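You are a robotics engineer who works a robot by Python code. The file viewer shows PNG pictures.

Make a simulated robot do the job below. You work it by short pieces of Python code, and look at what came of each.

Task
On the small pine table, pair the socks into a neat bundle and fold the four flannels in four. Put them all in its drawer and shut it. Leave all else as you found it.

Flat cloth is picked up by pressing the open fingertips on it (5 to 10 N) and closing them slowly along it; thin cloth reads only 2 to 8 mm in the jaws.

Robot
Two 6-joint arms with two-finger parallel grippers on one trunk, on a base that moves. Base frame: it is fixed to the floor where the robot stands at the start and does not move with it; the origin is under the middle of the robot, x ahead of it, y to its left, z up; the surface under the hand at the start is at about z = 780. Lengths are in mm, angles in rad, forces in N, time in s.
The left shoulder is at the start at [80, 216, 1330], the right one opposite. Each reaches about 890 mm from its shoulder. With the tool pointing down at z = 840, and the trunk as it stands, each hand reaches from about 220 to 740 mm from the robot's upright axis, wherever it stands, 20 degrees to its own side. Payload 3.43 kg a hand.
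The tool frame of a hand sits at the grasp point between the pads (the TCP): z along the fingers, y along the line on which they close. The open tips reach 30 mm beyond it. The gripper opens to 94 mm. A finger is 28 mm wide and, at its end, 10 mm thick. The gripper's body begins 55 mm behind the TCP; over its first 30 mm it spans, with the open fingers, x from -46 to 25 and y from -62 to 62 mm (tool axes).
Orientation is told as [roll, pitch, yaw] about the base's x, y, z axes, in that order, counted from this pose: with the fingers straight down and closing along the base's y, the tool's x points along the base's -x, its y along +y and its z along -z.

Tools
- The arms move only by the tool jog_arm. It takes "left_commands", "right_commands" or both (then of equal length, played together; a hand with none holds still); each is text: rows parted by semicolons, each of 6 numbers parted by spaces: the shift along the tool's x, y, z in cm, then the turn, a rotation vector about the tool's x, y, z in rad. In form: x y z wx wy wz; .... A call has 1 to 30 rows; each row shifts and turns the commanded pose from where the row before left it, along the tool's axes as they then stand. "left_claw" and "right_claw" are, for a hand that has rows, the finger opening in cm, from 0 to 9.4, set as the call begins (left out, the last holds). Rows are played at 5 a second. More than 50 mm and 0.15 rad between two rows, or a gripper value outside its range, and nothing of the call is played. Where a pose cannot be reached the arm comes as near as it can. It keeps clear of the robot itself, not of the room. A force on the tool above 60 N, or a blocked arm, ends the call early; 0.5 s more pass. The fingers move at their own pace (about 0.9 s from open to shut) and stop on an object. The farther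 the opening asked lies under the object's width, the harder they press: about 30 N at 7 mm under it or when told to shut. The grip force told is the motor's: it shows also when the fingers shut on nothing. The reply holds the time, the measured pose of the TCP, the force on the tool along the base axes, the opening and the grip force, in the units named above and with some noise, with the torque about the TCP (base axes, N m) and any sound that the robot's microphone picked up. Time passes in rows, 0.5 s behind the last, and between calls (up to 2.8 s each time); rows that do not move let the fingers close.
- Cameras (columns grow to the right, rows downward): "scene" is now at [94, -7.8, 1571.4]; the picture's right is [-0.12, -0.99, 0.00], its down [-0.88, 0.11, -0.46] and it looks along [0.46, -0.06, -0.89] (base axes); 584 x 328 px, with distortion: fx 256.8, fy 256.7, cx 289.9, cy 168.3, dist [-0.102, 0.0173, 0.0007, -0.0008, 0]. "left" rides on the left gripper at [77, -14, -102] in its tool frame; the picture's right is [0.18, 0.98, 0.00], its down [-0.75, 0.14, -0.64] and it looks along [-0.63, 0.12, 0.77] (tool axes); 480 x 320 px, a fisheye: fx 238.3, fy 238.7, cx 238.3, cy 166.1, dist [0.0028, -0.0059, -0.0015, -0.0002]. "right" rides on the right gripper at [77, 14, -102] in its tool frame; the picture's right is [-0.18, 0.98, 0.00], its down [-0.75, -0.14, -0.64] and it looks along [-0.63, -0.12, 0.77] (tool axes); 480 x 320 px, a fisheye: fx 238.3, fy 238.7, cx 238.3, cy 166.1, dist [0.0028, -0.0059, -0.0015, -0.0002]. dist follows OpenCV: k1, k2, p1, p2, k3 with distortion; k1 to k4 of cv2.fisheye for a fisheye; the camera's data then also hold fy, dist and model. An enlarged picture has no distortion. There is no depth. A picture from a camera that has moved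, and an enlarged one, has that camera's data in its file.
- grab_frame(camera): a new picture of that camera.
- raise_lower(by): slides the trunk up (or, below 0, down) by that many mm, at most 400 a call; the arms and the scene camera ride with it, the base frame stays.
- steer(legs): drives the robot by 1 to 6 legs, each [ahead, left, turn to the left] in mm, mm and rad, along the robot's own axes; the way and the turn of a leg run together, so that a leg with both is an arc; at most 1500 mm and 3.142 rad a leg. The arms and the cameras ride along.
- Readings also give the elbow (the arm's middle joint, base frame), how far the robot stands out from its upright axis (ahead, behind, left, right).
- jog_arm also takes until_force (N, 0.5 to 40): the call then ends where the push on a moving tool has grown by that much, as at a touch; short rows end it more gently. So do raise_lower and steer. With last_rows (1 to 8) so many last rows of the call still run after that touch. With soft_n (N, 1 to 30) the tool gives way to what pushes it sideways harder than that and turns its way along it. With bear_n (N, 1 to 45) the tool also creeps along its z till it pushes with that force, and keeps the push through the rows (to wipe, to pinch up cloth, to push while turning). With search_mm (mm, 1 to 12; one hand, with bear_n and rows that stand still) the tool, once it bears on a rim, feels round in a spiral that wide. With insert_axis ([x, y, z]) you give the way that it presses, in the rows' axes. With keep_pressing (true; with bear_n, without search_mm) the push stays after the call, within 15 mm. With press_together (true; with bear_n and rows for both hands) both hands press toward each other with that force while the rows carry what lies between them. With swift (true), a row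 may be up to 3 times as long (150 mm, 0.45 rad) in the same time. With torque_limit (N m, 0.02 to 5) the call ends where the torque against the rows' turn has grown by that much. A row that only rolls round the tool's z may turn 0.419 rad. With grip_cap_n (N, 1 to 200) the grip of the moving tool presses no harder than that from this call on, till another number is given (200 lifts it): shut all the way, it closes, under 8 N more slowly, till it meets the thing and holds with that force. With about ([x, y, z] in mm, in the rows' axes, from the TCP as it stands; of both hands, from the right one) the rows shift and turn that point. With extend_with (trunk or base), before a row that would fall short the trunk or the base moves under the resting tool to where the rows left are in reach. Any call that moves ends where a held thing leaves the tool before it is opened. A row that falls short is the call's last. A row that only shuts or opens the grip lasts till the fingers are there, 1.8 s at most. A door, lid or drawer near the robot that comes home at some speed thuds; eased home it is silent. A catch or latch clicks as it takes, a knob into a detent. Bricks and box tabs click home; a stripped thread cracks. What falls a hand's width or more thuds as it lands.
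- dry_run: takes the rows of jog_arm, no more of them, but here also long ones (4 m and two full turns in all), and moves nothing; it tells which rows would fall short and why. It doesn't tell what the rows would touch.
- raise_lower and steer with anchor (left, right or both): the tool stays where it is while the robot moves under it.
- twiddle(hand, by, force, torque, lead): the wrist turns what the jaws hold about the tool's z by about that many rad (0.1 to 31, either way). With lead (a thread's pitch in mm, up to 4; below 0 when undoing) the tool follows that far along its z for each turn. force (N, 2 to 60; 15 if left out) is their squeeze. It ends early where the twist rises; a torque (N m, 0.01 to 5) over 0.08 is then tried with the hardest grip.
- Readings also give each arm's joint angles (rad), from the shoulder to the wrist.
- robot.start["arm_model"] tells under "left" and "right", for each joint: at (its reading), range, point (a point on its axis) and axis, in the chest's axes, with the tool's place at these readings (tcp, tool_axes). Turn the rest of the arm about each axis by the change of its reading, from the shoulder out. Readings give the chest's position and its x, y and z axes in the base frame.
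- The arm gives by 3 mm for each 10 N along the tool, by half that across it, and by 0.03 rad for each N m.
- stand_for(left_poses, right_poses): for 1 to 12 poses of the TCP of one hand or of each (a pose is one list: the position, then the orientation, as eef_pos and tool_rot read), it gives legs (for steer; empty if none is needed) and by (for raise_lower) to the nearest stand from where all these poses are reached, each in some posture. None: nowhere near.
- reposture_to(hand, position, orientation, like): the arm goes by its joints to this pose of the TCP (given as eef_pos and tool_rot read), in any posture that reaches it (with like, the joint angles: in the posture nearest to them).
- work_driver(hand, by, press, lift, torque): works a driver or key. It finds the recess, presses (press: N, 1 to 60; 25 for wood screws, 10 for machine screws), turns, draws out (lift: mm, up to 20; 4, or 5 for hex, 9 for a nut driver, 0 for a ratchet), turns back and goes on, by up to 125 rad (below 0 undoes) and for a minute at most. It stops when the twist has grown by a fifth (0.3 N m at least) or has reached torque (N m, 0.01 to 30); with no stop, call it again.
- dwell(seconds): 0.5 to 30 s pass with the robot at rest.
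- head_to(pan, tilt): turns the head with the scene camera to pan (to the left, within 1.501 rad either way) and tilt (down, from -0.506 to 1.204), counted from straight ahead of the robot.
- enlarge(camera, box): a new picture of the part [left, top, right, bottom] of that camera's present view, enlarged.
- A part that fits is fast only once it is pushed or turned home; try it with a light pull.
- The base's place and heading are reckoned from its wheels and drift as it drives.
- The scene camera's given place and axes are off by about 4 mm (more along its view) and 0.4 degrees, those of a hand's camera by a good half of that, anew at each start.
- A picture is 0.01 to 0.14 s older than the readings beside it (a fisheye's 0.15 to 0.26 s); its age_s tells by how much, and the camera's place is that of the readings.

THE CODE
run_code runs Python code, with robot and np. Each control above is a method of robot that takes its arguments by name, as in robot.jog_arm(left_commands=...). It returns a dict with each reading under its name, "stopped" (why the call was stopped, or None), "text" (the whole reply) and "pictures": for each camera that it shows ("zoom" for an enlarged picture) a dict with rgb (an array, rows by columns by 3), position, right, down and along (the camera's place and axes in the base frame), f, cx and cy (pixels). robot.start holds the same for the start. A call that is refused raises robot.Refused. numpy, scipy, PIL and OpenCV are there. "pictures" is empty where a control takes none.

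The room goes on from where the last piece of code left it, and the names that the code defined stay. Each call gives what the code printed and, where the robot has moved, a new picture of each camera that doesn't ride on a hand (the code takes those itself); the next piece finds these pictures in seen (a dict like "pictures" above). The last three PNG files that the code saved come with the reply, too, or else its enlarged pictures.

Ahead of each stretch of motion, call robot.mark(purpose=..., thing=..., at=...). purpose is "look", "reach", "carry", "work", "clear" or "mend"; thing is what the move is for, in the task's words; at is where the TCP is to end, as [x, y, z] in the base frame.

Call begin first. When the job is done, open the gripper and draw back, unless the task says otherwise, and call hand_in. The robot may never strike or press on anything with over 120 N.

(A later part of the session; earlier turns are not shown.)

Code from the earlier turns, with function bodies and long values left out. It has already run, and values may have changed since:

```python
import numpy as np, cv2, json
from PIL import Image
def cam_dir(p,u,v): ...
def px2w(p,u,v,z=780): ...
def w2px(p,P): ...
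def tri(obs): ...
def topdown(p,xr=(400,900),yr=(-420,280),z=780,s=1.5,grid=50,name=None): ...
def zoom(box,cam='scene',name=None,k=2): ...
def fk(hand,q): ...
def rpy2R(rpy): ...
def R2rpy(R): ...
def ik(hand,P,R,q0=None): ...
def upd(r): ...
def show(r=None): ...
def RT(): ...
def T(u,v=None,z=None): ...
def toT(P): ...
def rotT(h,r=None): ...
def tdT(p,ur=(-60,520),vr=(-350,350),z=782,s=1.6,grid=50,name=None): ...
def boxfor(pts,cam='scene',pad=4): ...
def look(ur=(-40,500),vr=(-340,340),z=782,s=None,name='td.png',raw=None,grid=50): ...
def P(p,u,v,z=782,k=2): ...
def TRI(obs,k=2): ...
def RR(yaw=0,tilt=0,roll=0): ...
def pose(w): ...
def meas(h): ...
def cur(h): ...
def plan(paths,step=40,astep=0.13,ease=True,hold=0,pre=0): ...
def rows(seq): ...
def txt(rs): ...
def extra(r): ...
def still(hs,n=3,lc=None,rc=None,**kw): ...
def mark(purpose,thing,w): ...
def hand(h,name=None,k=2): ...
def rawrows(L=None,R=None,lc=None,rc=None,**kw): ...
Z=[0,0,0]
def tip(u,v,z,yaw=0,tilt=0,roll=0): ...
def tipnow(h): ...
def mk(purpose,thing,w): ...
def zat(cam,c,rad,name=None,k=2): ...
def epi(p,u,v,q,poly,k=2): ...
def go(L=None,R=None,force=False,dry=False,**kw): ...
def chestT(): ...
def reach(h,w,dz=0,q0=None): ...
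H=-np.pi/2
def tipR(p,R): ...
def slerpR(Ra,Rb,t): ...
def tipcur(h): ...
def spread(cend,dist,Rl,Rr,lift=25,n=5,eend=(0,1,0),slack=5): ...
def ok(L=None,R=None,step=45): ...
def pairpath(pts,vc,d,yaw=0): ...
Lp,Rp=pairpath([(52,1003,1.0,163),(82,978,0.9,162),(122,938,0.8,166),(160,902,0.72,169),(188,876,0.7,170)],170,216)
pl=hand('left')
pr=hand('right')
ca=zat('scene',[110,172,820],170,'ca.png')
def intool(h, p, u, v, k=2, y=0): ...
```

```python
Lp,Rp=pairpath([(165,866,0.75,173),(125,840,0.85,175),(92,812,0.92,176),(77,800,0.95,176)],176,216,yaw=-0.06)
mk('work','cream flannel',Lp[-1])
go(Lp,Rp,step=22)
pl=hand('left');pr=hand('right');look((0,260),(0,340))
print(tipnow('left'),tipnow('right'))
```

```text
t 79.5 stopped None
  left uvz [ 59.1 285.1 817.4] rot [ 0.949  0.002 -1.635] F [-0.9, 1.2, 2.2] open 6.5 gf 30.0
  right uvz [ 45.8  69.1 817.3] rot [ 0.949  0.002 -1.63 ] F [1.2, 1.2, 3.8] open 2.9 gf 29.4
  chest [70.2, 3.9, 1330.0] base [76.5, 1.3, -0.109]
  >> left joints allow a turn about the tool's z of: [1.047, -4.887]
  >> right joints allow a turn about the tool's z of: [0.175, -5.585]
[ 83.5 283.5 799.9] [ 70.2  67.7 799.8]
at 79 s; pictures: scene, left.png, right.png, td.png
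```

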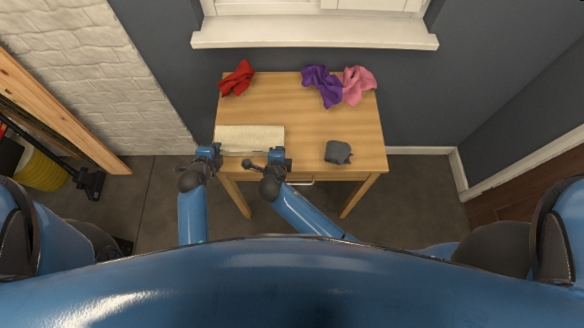

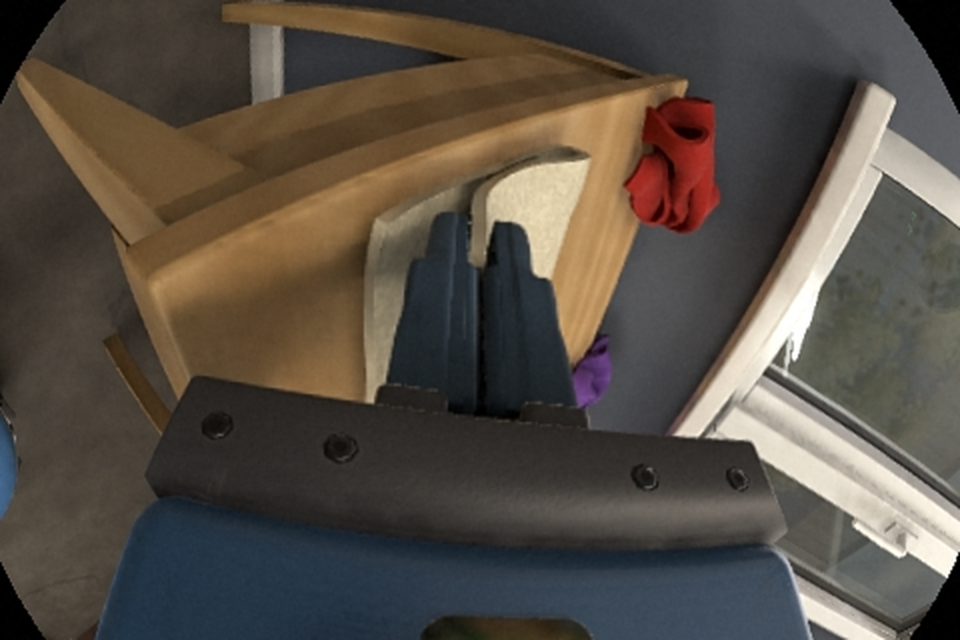

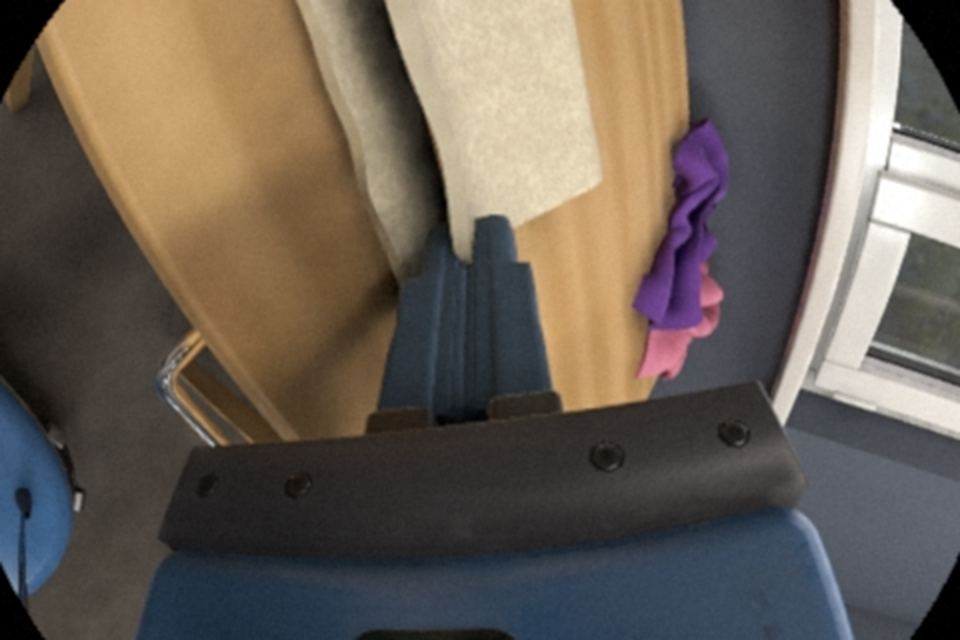

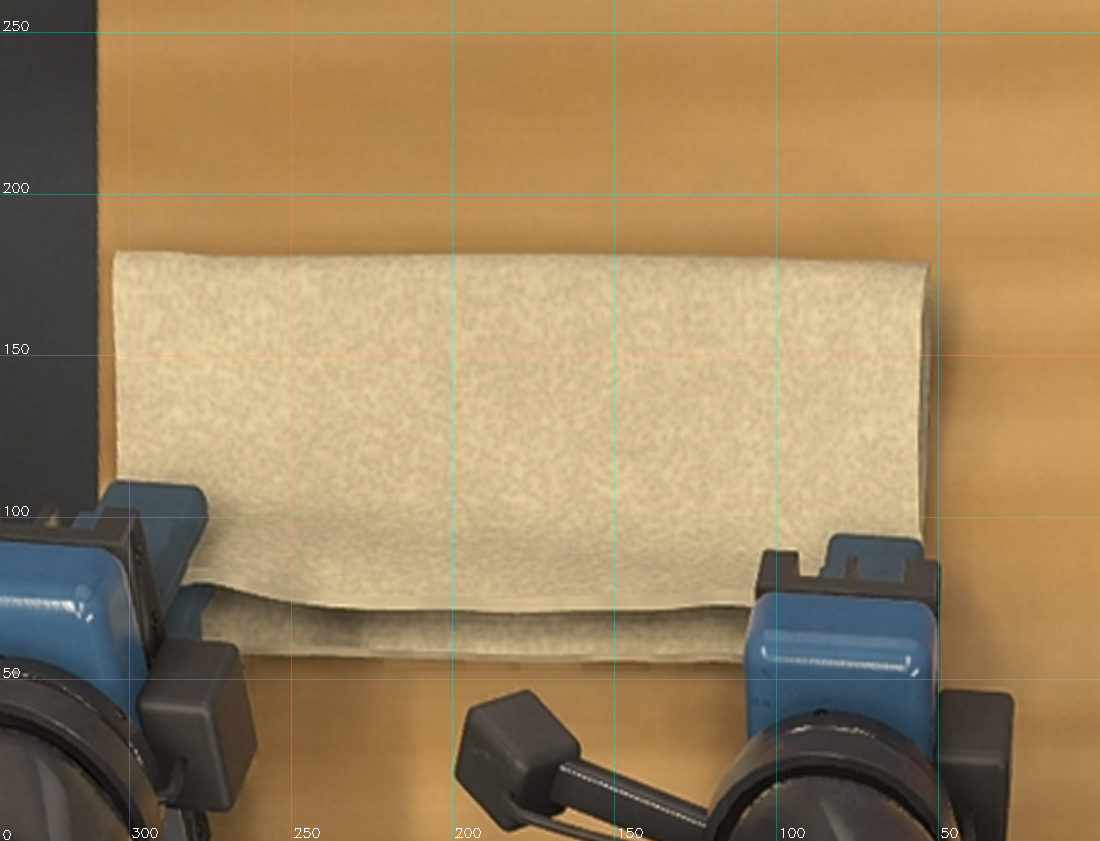

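```python
Lp,Rp=pairpath([(66,805,0.95,176),(42,822,0.95,176)],176,216,yaw=-0.06)
mk('clear','cream flannel',Lp[-1])
go(Lp,Rp,lc=17,rc=14,step=16,pre=2,quiet=True)
Lp=[tip(60,255,850,-1.25,0.1,0.65),tip(100,150,850,-0.45,0.12,0.25),tip(113,78,822,-0.03,0.03,0.16),tip(113,70,806,-0.02,0,0.16)]
Rp=[tip(45,20,860,-1.25,0.1,0.7),tip(110,-90,870,-0.6,0.2,0.35),tip(160,-165,865,-0.1,0.25,0.1),tip(165,-175,862,0,0.25,0.08)]
mk('reach','cream flannel',tip(113,70,786,-0.02,0,0.16))
go(Lp,Rp,lc=38,rc=40,step=42)
pl=hand('left');pr=hand('right');look((0,260),(0,340))
```

```text
t 85.6 stopped None
  left uvz [112.9  65.  835.7] rot [ 0.162 -0.005 -0.021] F [-2.6, 0.9, 3.2] open 38.5 gf 0.1
  right uvz [ 157.6 -178.3  891.8] rot [ 0.078 -0.248 -0.003] F [-0.1, 1.0, 1.6] open 40.0 gf 0.0
  chest [70.0, 4.0, 1330.0] base [76.5, 1.3, -0.109]
  >> left joints allow a turn about the tool's z of: [3.316, -2.618]
  >> right joints allow a turn about the tool's z of: [2.967, -2.967]
at 86 s; pictures: scene, left.png, right.png, td.png
```

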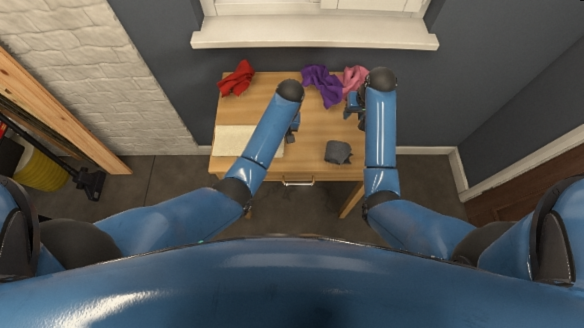

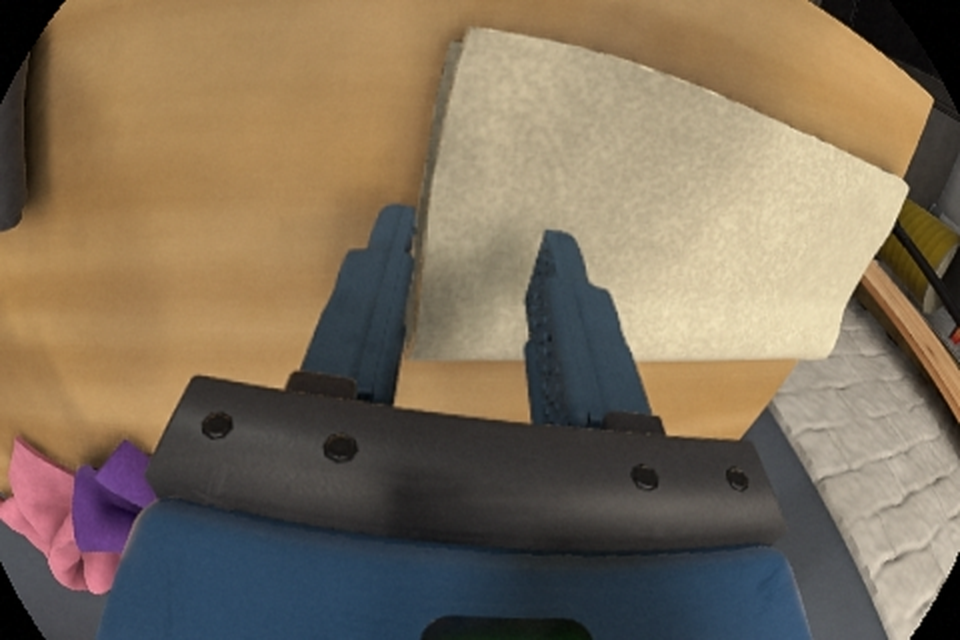

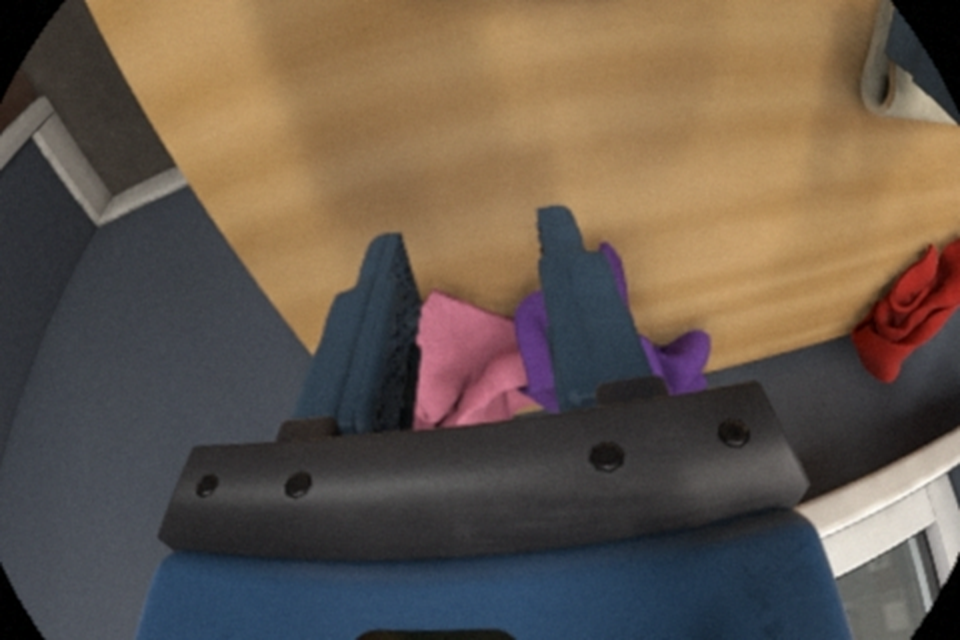

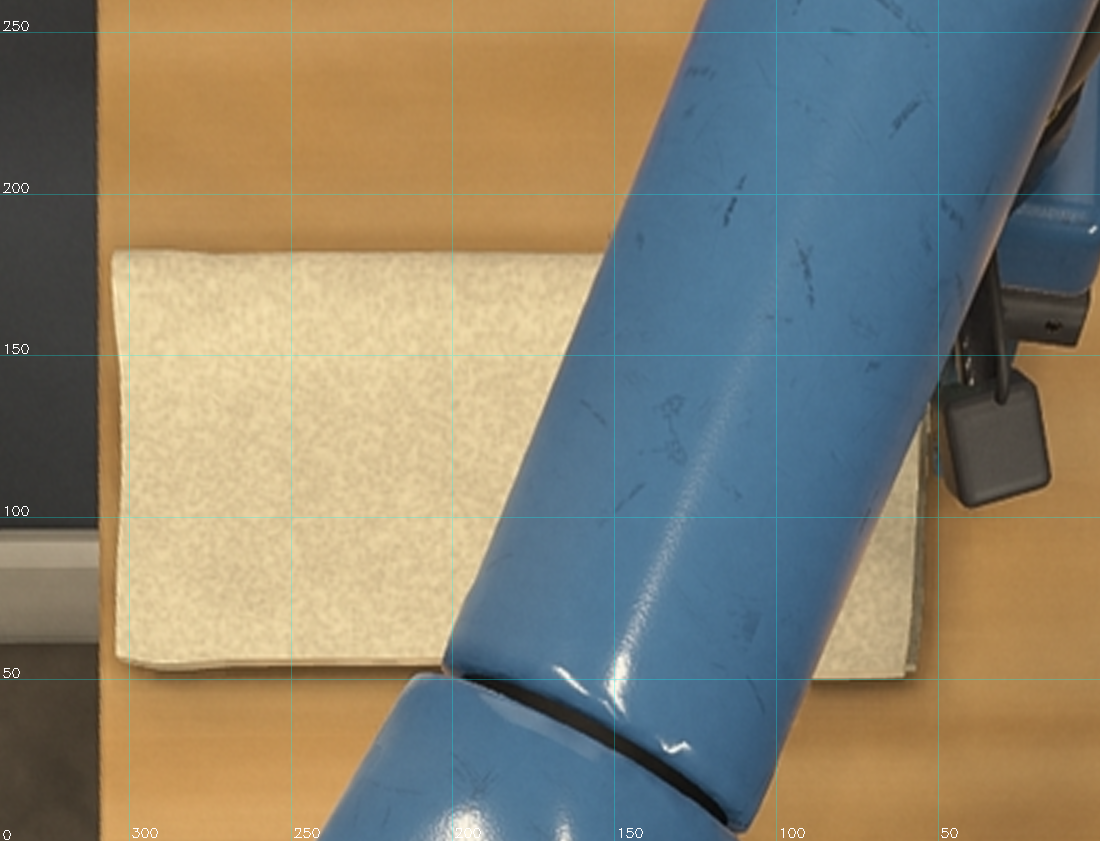

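```python
print([P(pl,*uv,z_) for uv,z_ in (((452,42),784),((415,220),784),((403,350),784),((467,28),790),((428,220),790))])
go([tip(110,67.5,797,-0.03,0,0.16),tip(110,67.5,789,-0.03,0,0.16)],step=10,quiet=True)
still(['left'],n=5,bear_n=7);print(tipnow('left'))
hand('left','l0.png')
r=rawrows(L=[[0,3,0],[0,4,0],[0,3,0],Z,Z,Z],lc=0,bear_n=7);print(tipnow('left'))
pl=hand('left');zr=zat('right',[110,80,790],70,'zr.png')
```

```text
[array([ 50.2,  55.1, 784. ]), array([113.1,  51.1, 784. ]), array([175.6,  51.4, 784. ]), array([ 44.7,  57.9, 790. ]), array([109.6,  54.9, 790. ])]
t 88.1 stopped None
  left uvz [109.3  63.4 814.4] rot [ 0.161 -0.005 -0.03 ] F [-2.8, 2.3, 10.1] open 38.2 gf 0.0
  right uvz [ 156.8 -178.4  892.4] rot [ 0.078 -0.248 -0.003] F [-0.9, -0.6, 2.1] open 40.0 gf 0.0
  chest [68.9, 3.9, 1330.2] base [76.5, 1.3, -0.109]
  >> left joints allow a turn about the tool's z of: [3.316, -2.618]
[109.6  68.2 784.8]
t 89.5 stopped None
  left uvz [110.4  73.6 815. ] rot [ 0.162 -0.007 -0.031] F [-2.1, -0.4, 7.3] open 10.4 gf 30.2
  right uvz [ 157.3 -178.4  891.9] rot [ 0.078 -0.248 -0.003] F [-1.0, -1.6, 2.7] open 40.0 gf 0.0
  chest [69.7, 3.9, 1330.0] base [76.5, 1.3, -0.109]
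  >> left joints allow a turn about the tool's z of: [3.316, -2.618]
[110.7  78.4 785.4]
at 90 s; pictures: scene, l0.png, left.png, zr.png
```

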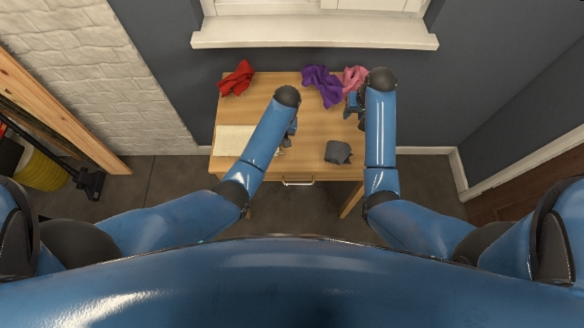

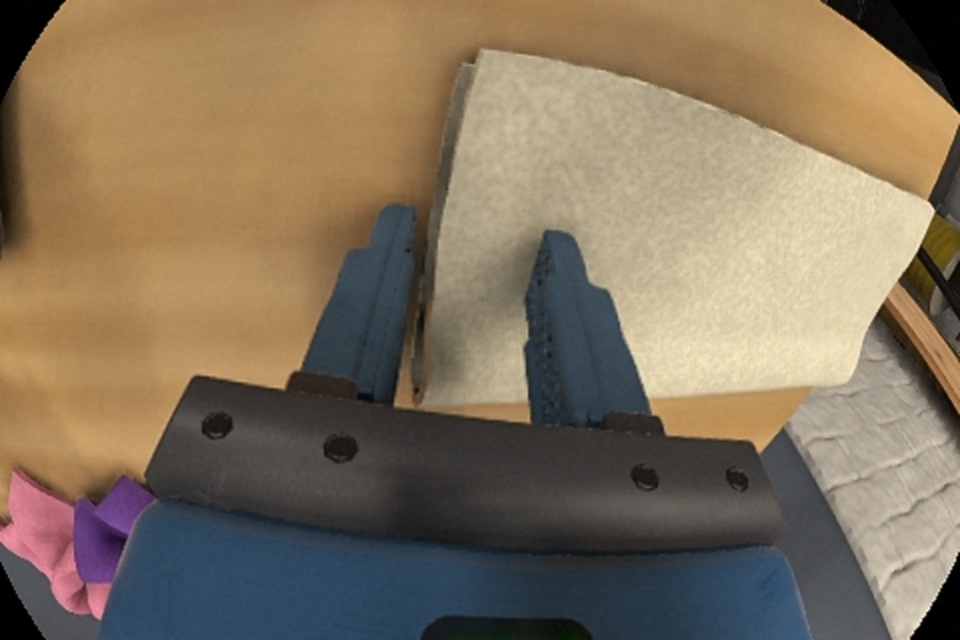

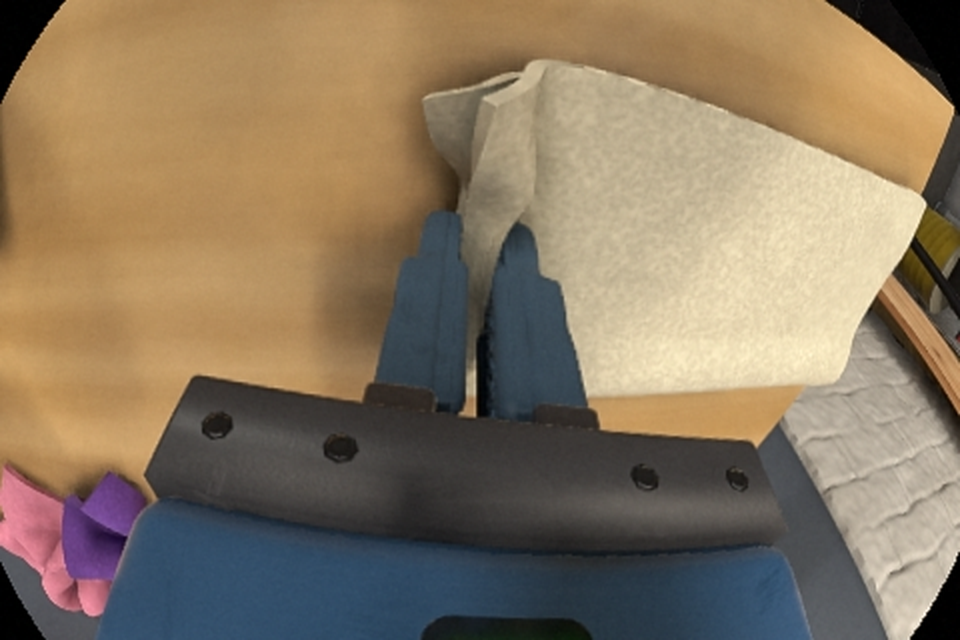

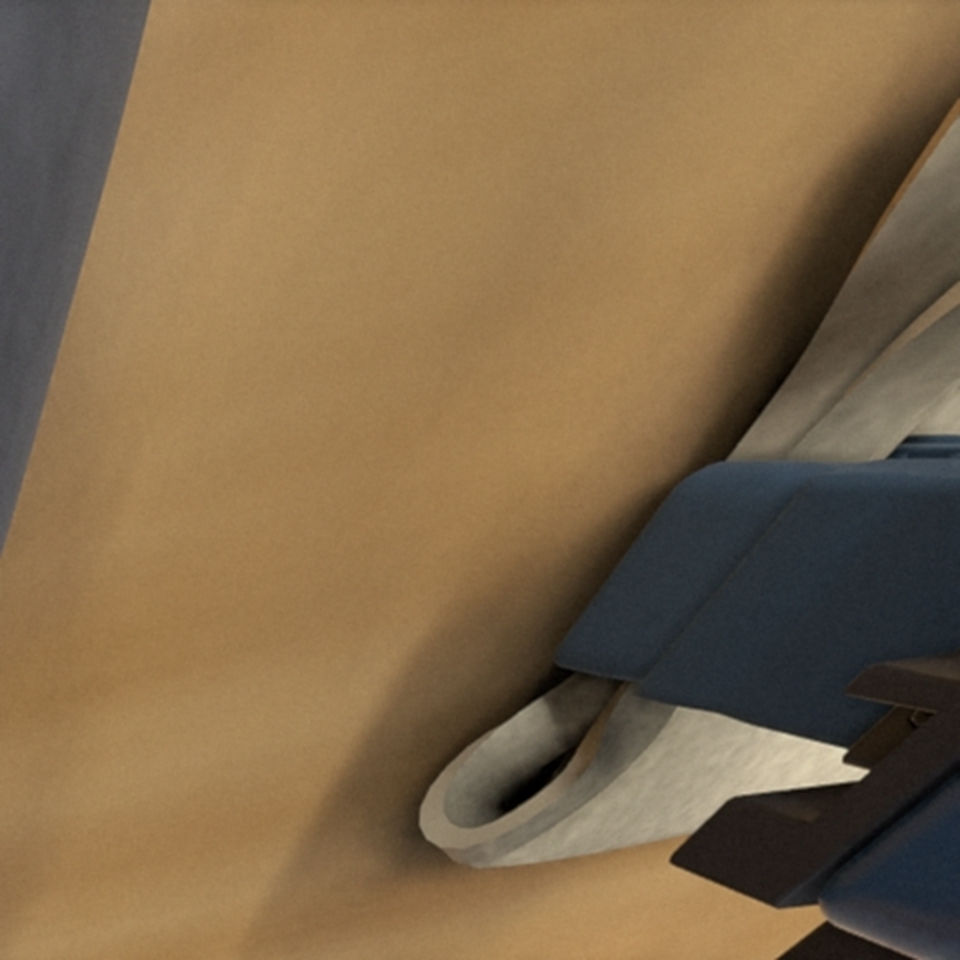

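```python
Lp=[tip(111,90,820,-0.03,0.0,0.08),tip(111,128,858,-0.02,0.03,-0.15),tip(112,175,870,-0.01,0.05,-0.42),tip(112,220,855,0,0.03,-0.68)]
mk('work','cream flannel',tip(112,267,805,0,0,-0.9))
go(Lp,step=24)
pl=hand('left');look((0,260),(0,340))
```

```text
t 92.1 stopped None
  left uvz [110.7 239.9 875.8] rot [-0.679 -0.033  0.   ] F [-2.9, -0.2, -0.2] open 7.2 gf 29.6
  right uvz [ 157.9 -178.1  891.3] rot [ 0.078 -0.248 -0.003] F [-0.7, -0.5, 1.8] open 40.0 gf 0.1
  chest [70.3, 3.6, 1330.0] base [76.5, 1.3, -0.109]
  >> left joints allow a turn about the tool's z of: [2.793, -2.967]
at 92 s; pictures: scene, left.png, td.png
```

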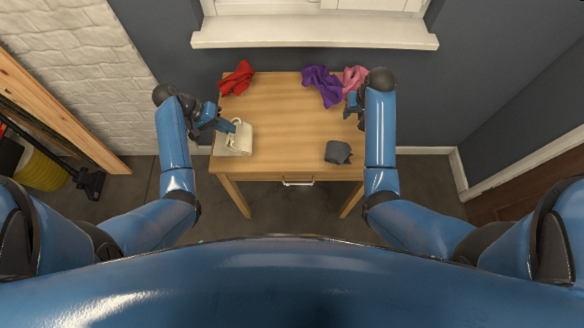

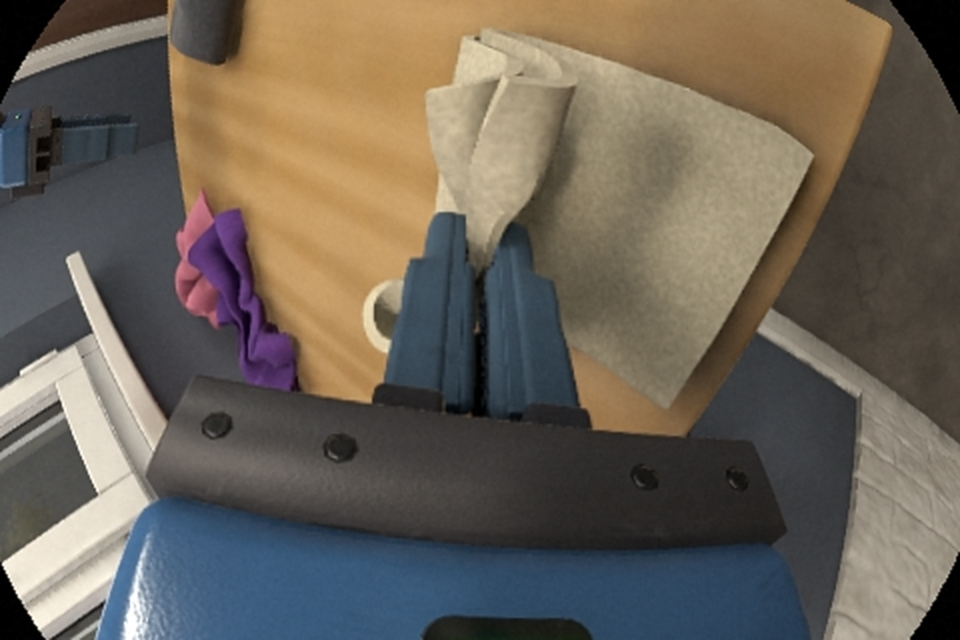

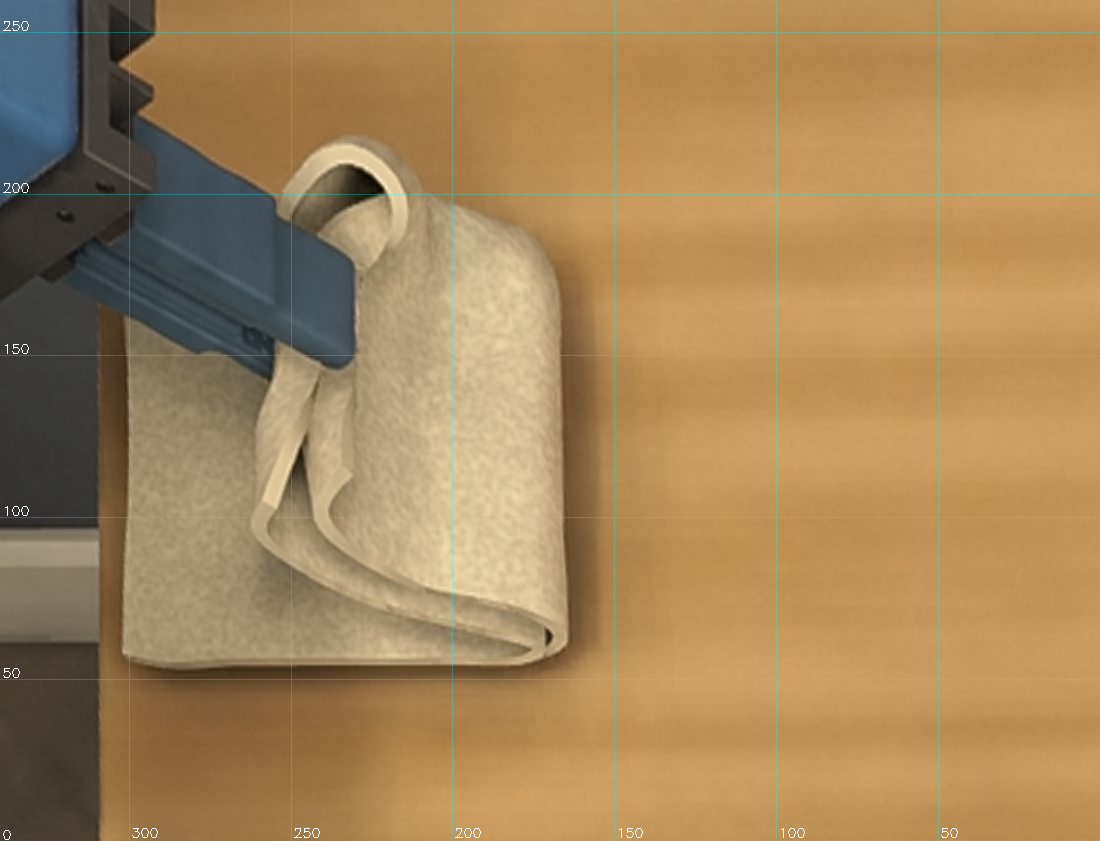

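```python
Lp=[tip(111,252,832,0,0.02,-0.82),tip(110,270,807,0,0,-0.92)]
go(Lp,step=20)
pl=hand('left');look((0,260),(80,340));zr=zat('right',[110,240,800],90,'zr.png')
```

```text
t 94.7 stopped None
  left uvz [110.3 294.6 821.6] rot [-0.922 -0.002 -0.002] F [-1.7, 2.1, 2.0] open 7.2 gf 29.7
  right uvz [ 158.  -178.   891.4] rot [ 0.078 -0.248 -0.003] F [-0.7, -0.3, 1.7] open 40.0 gf 0.1
  chest [70.3, 3.9, 1330.0] base [76.5, 1.3, -0.109]
  >> left joints allow a turn about the tool's z of: [2.618, -3.316]
at 95 s; pictures: scene, left.png, td.png, zr.png
```

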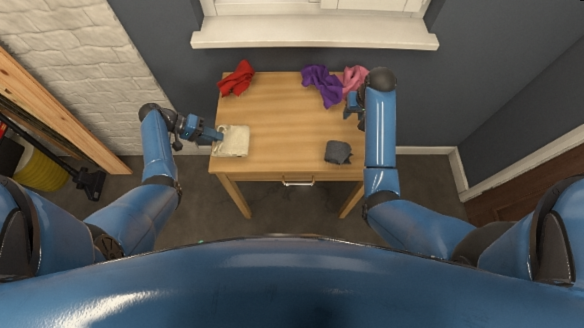

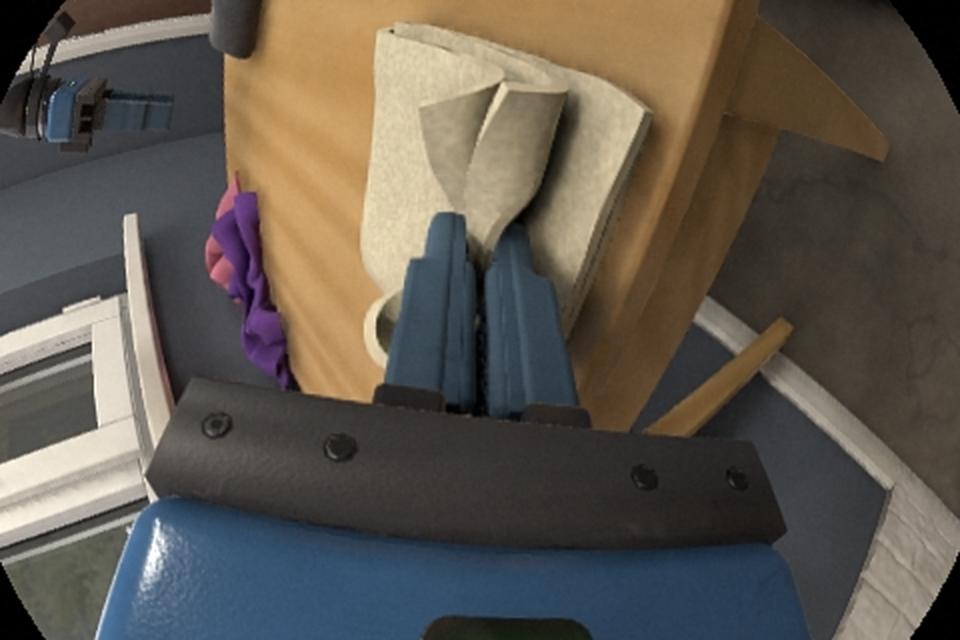

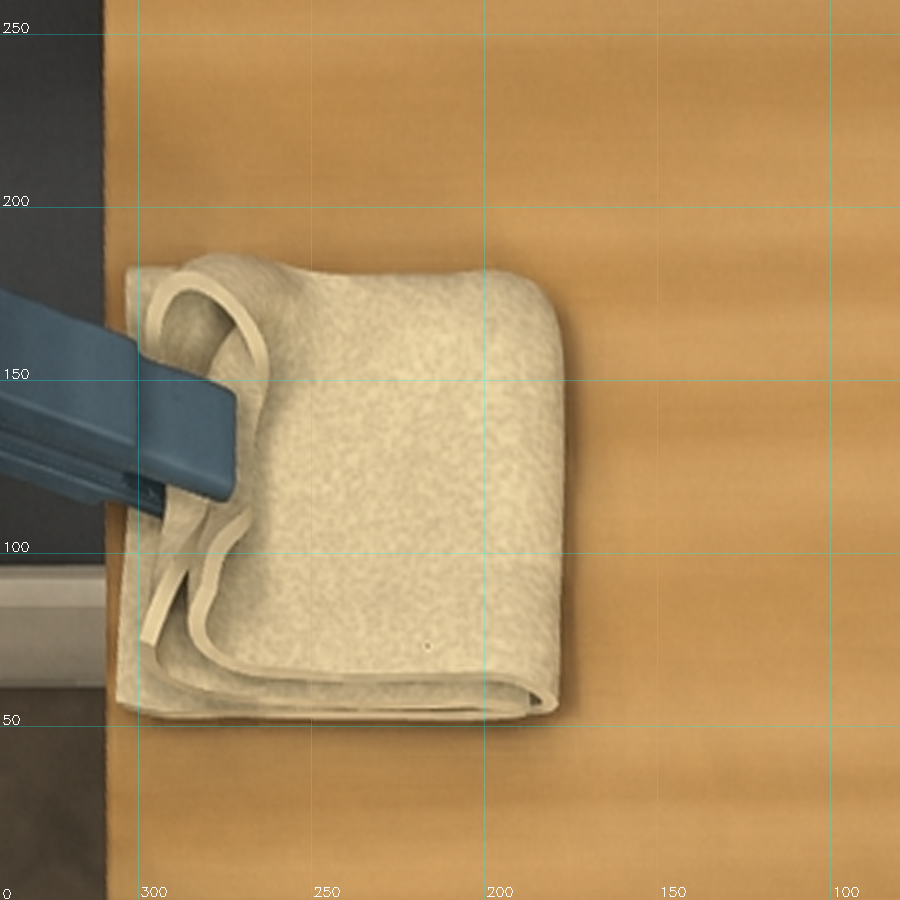

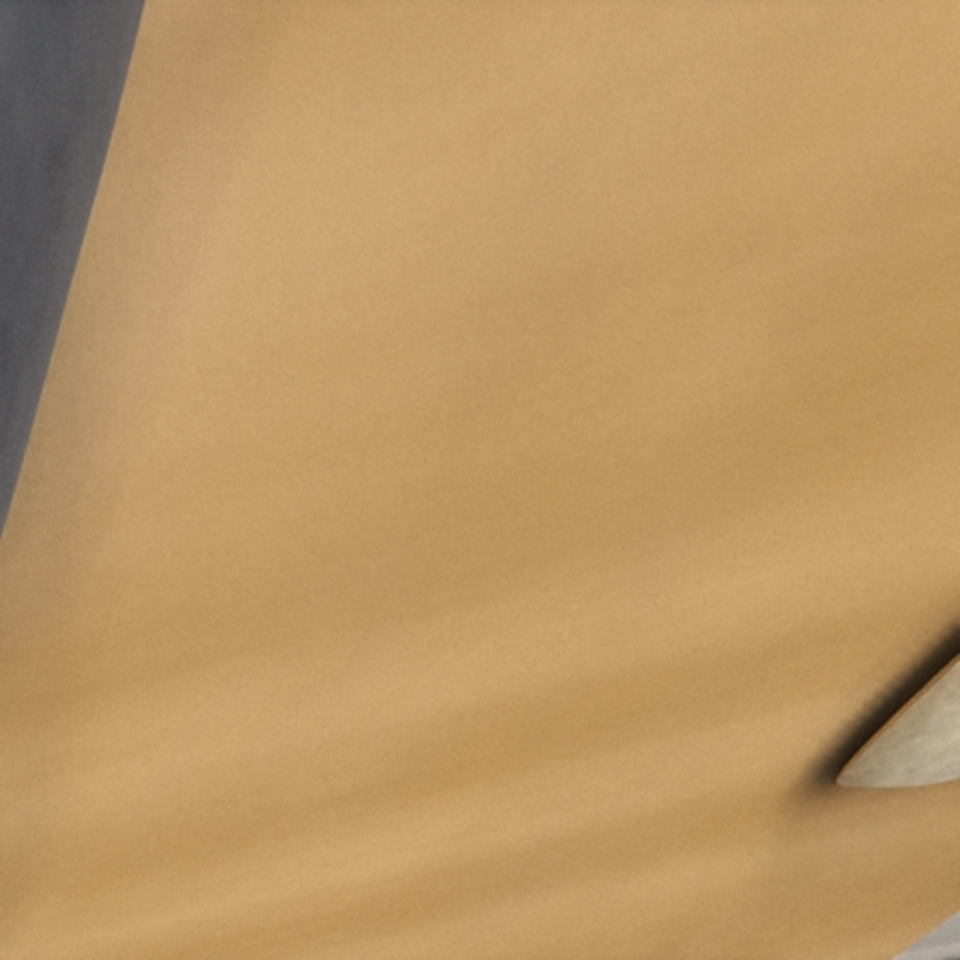

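```python
Lp=[tip(110,280,812,0,0,-0.92),tip(110,305,828,0,0,-0.9),tip(112,320,860,0,0.05,-0.75)]
mk('clear','cream flannel',Lp[-1])
go(Lp,lc=24,step=16,pre=2)
pl=hand('left');look((0,260),(80,340));
```

```text
t 97.4 stopped None
  left uvz [110.7 339.6 882.1] rot [-0.749 -0.049  0.   ] F [-2.5, 0.5, 1.6] open 24.1 gf 0.1
  right uvz [ 158.1 -178.   891.3] rot [ 0.078 -0.248 -0.003] F [-0.7, 0.0, 1.6] open 40.0 gf 0.0
  chest [70.5, 3.9, 1330.0] base [76.5, 1.3, -0.109]
  >> left joints allow a turn about the tool's z of: [2.618, -3.142]
at 97 s; pictures: scene, left.png, td.png
```

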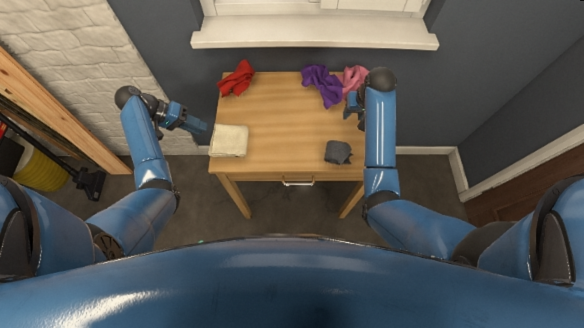

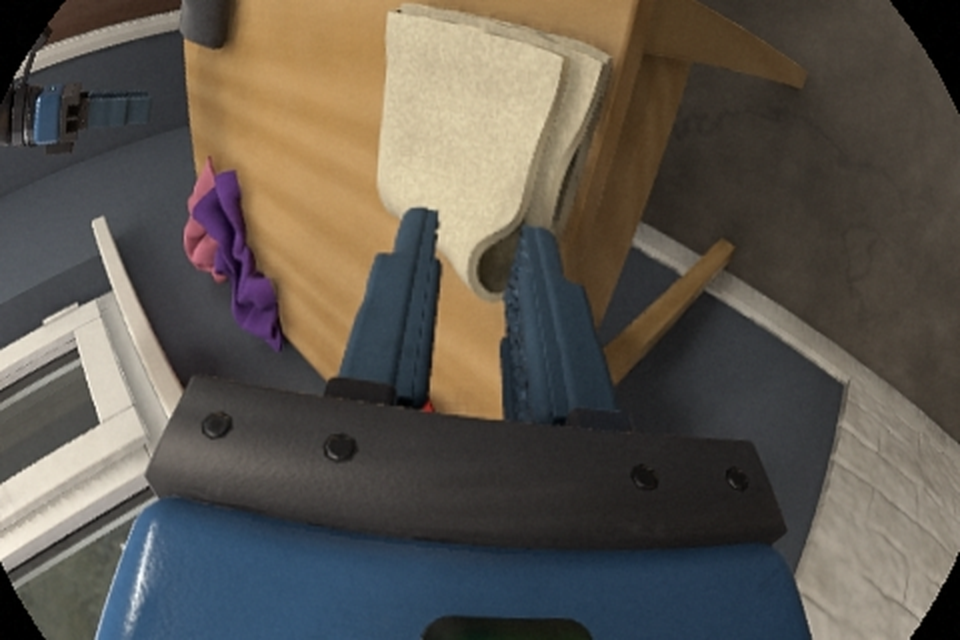

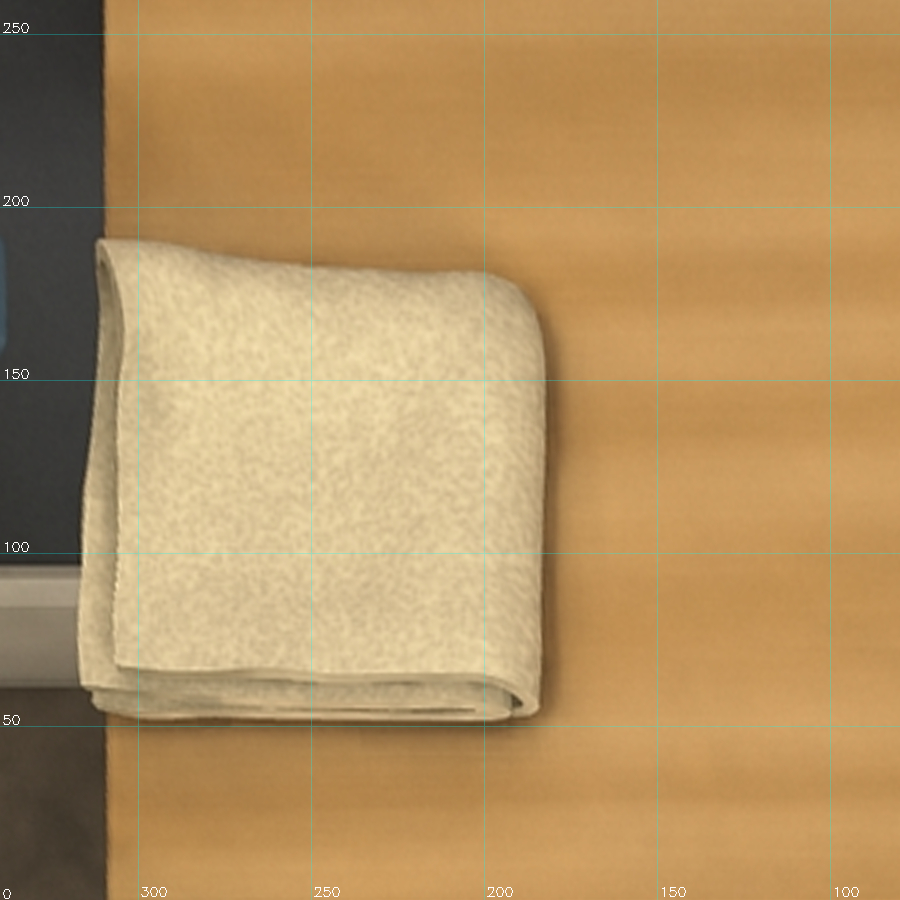

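```python
ca=zat('scene',[350,-120,800],120,'ca.png'); cb=zat('right',[300,-130,800],120,'cb.png'); cc=zat('left',[340,-110,800],150,'cc.png')
```

```text
at 97 s; pictures: ca.png, cb.png, cc.png
```

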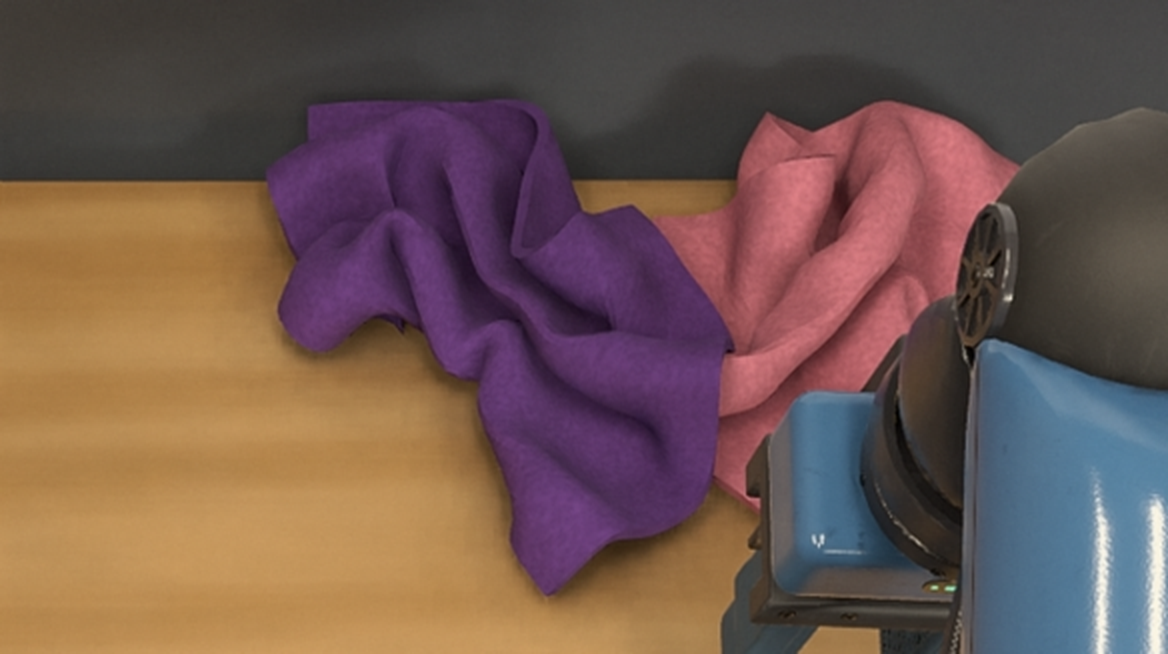

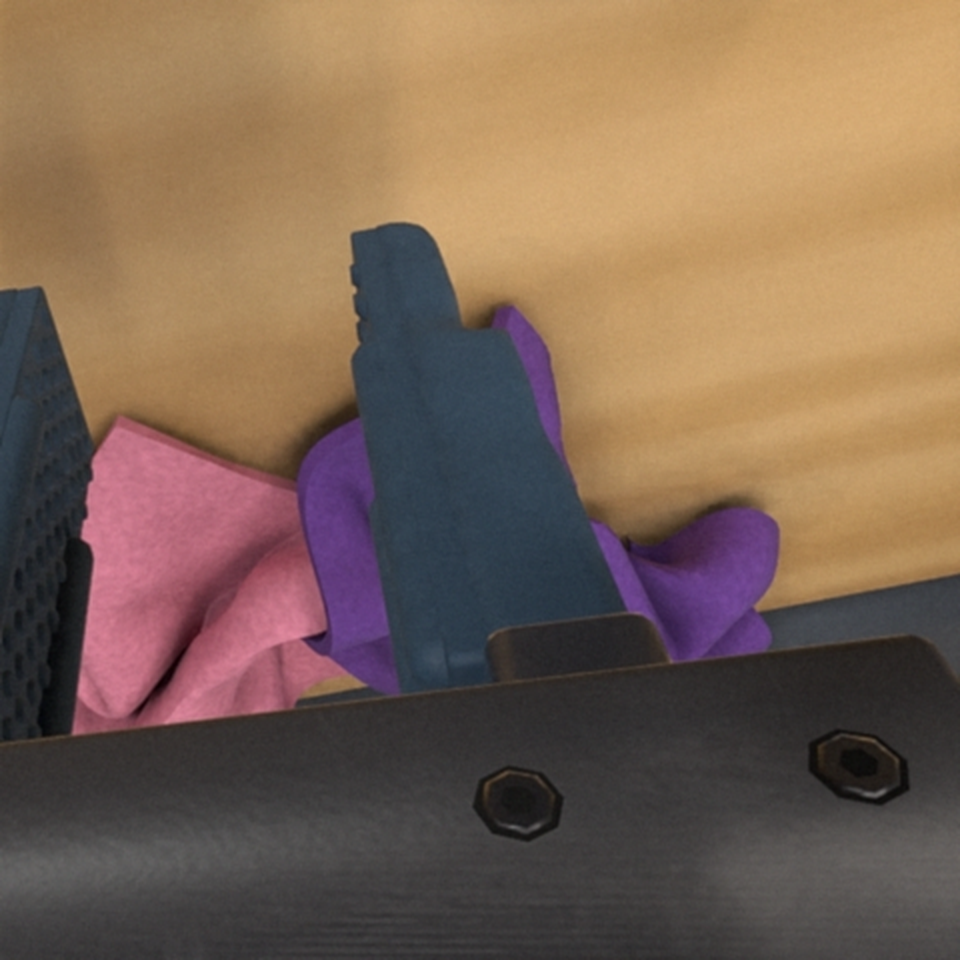

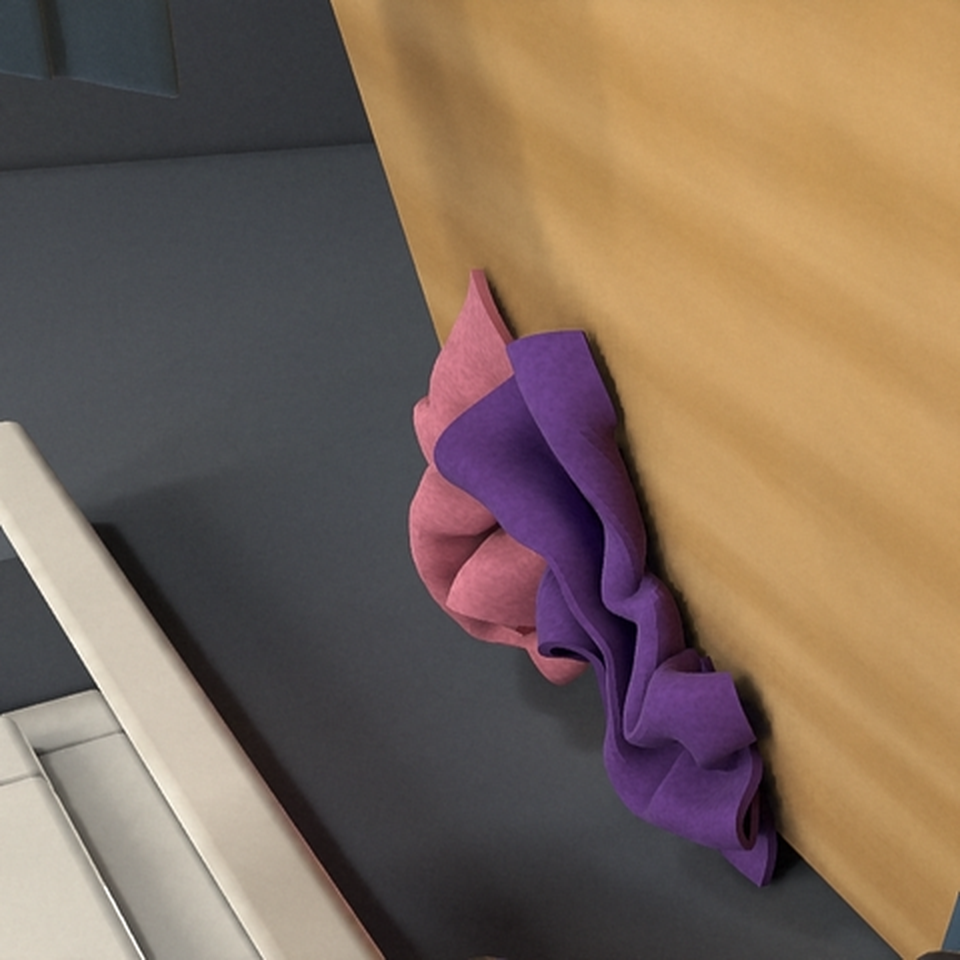

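```python
def bright(p,name,g=0.6,k=2):
    a=(255*(p['rgb']/255.)**g).astype(np.uint8); im=Image.fromarray(a); im.resize((im.width*k,im.height*k),Image.LANCZOS).save(name)
c1=zat('scene',[400,-100,800],70); bright(c1,'c1.png')
c2=zat('left',[300,-125,800],70); bright(c2,'c2.png')
c3=zat('left',[410,-80,800],80); bright(c3,'c3.png')
```

```text
at 97 s; pictures: c1.png, c2.png, c3.png
```

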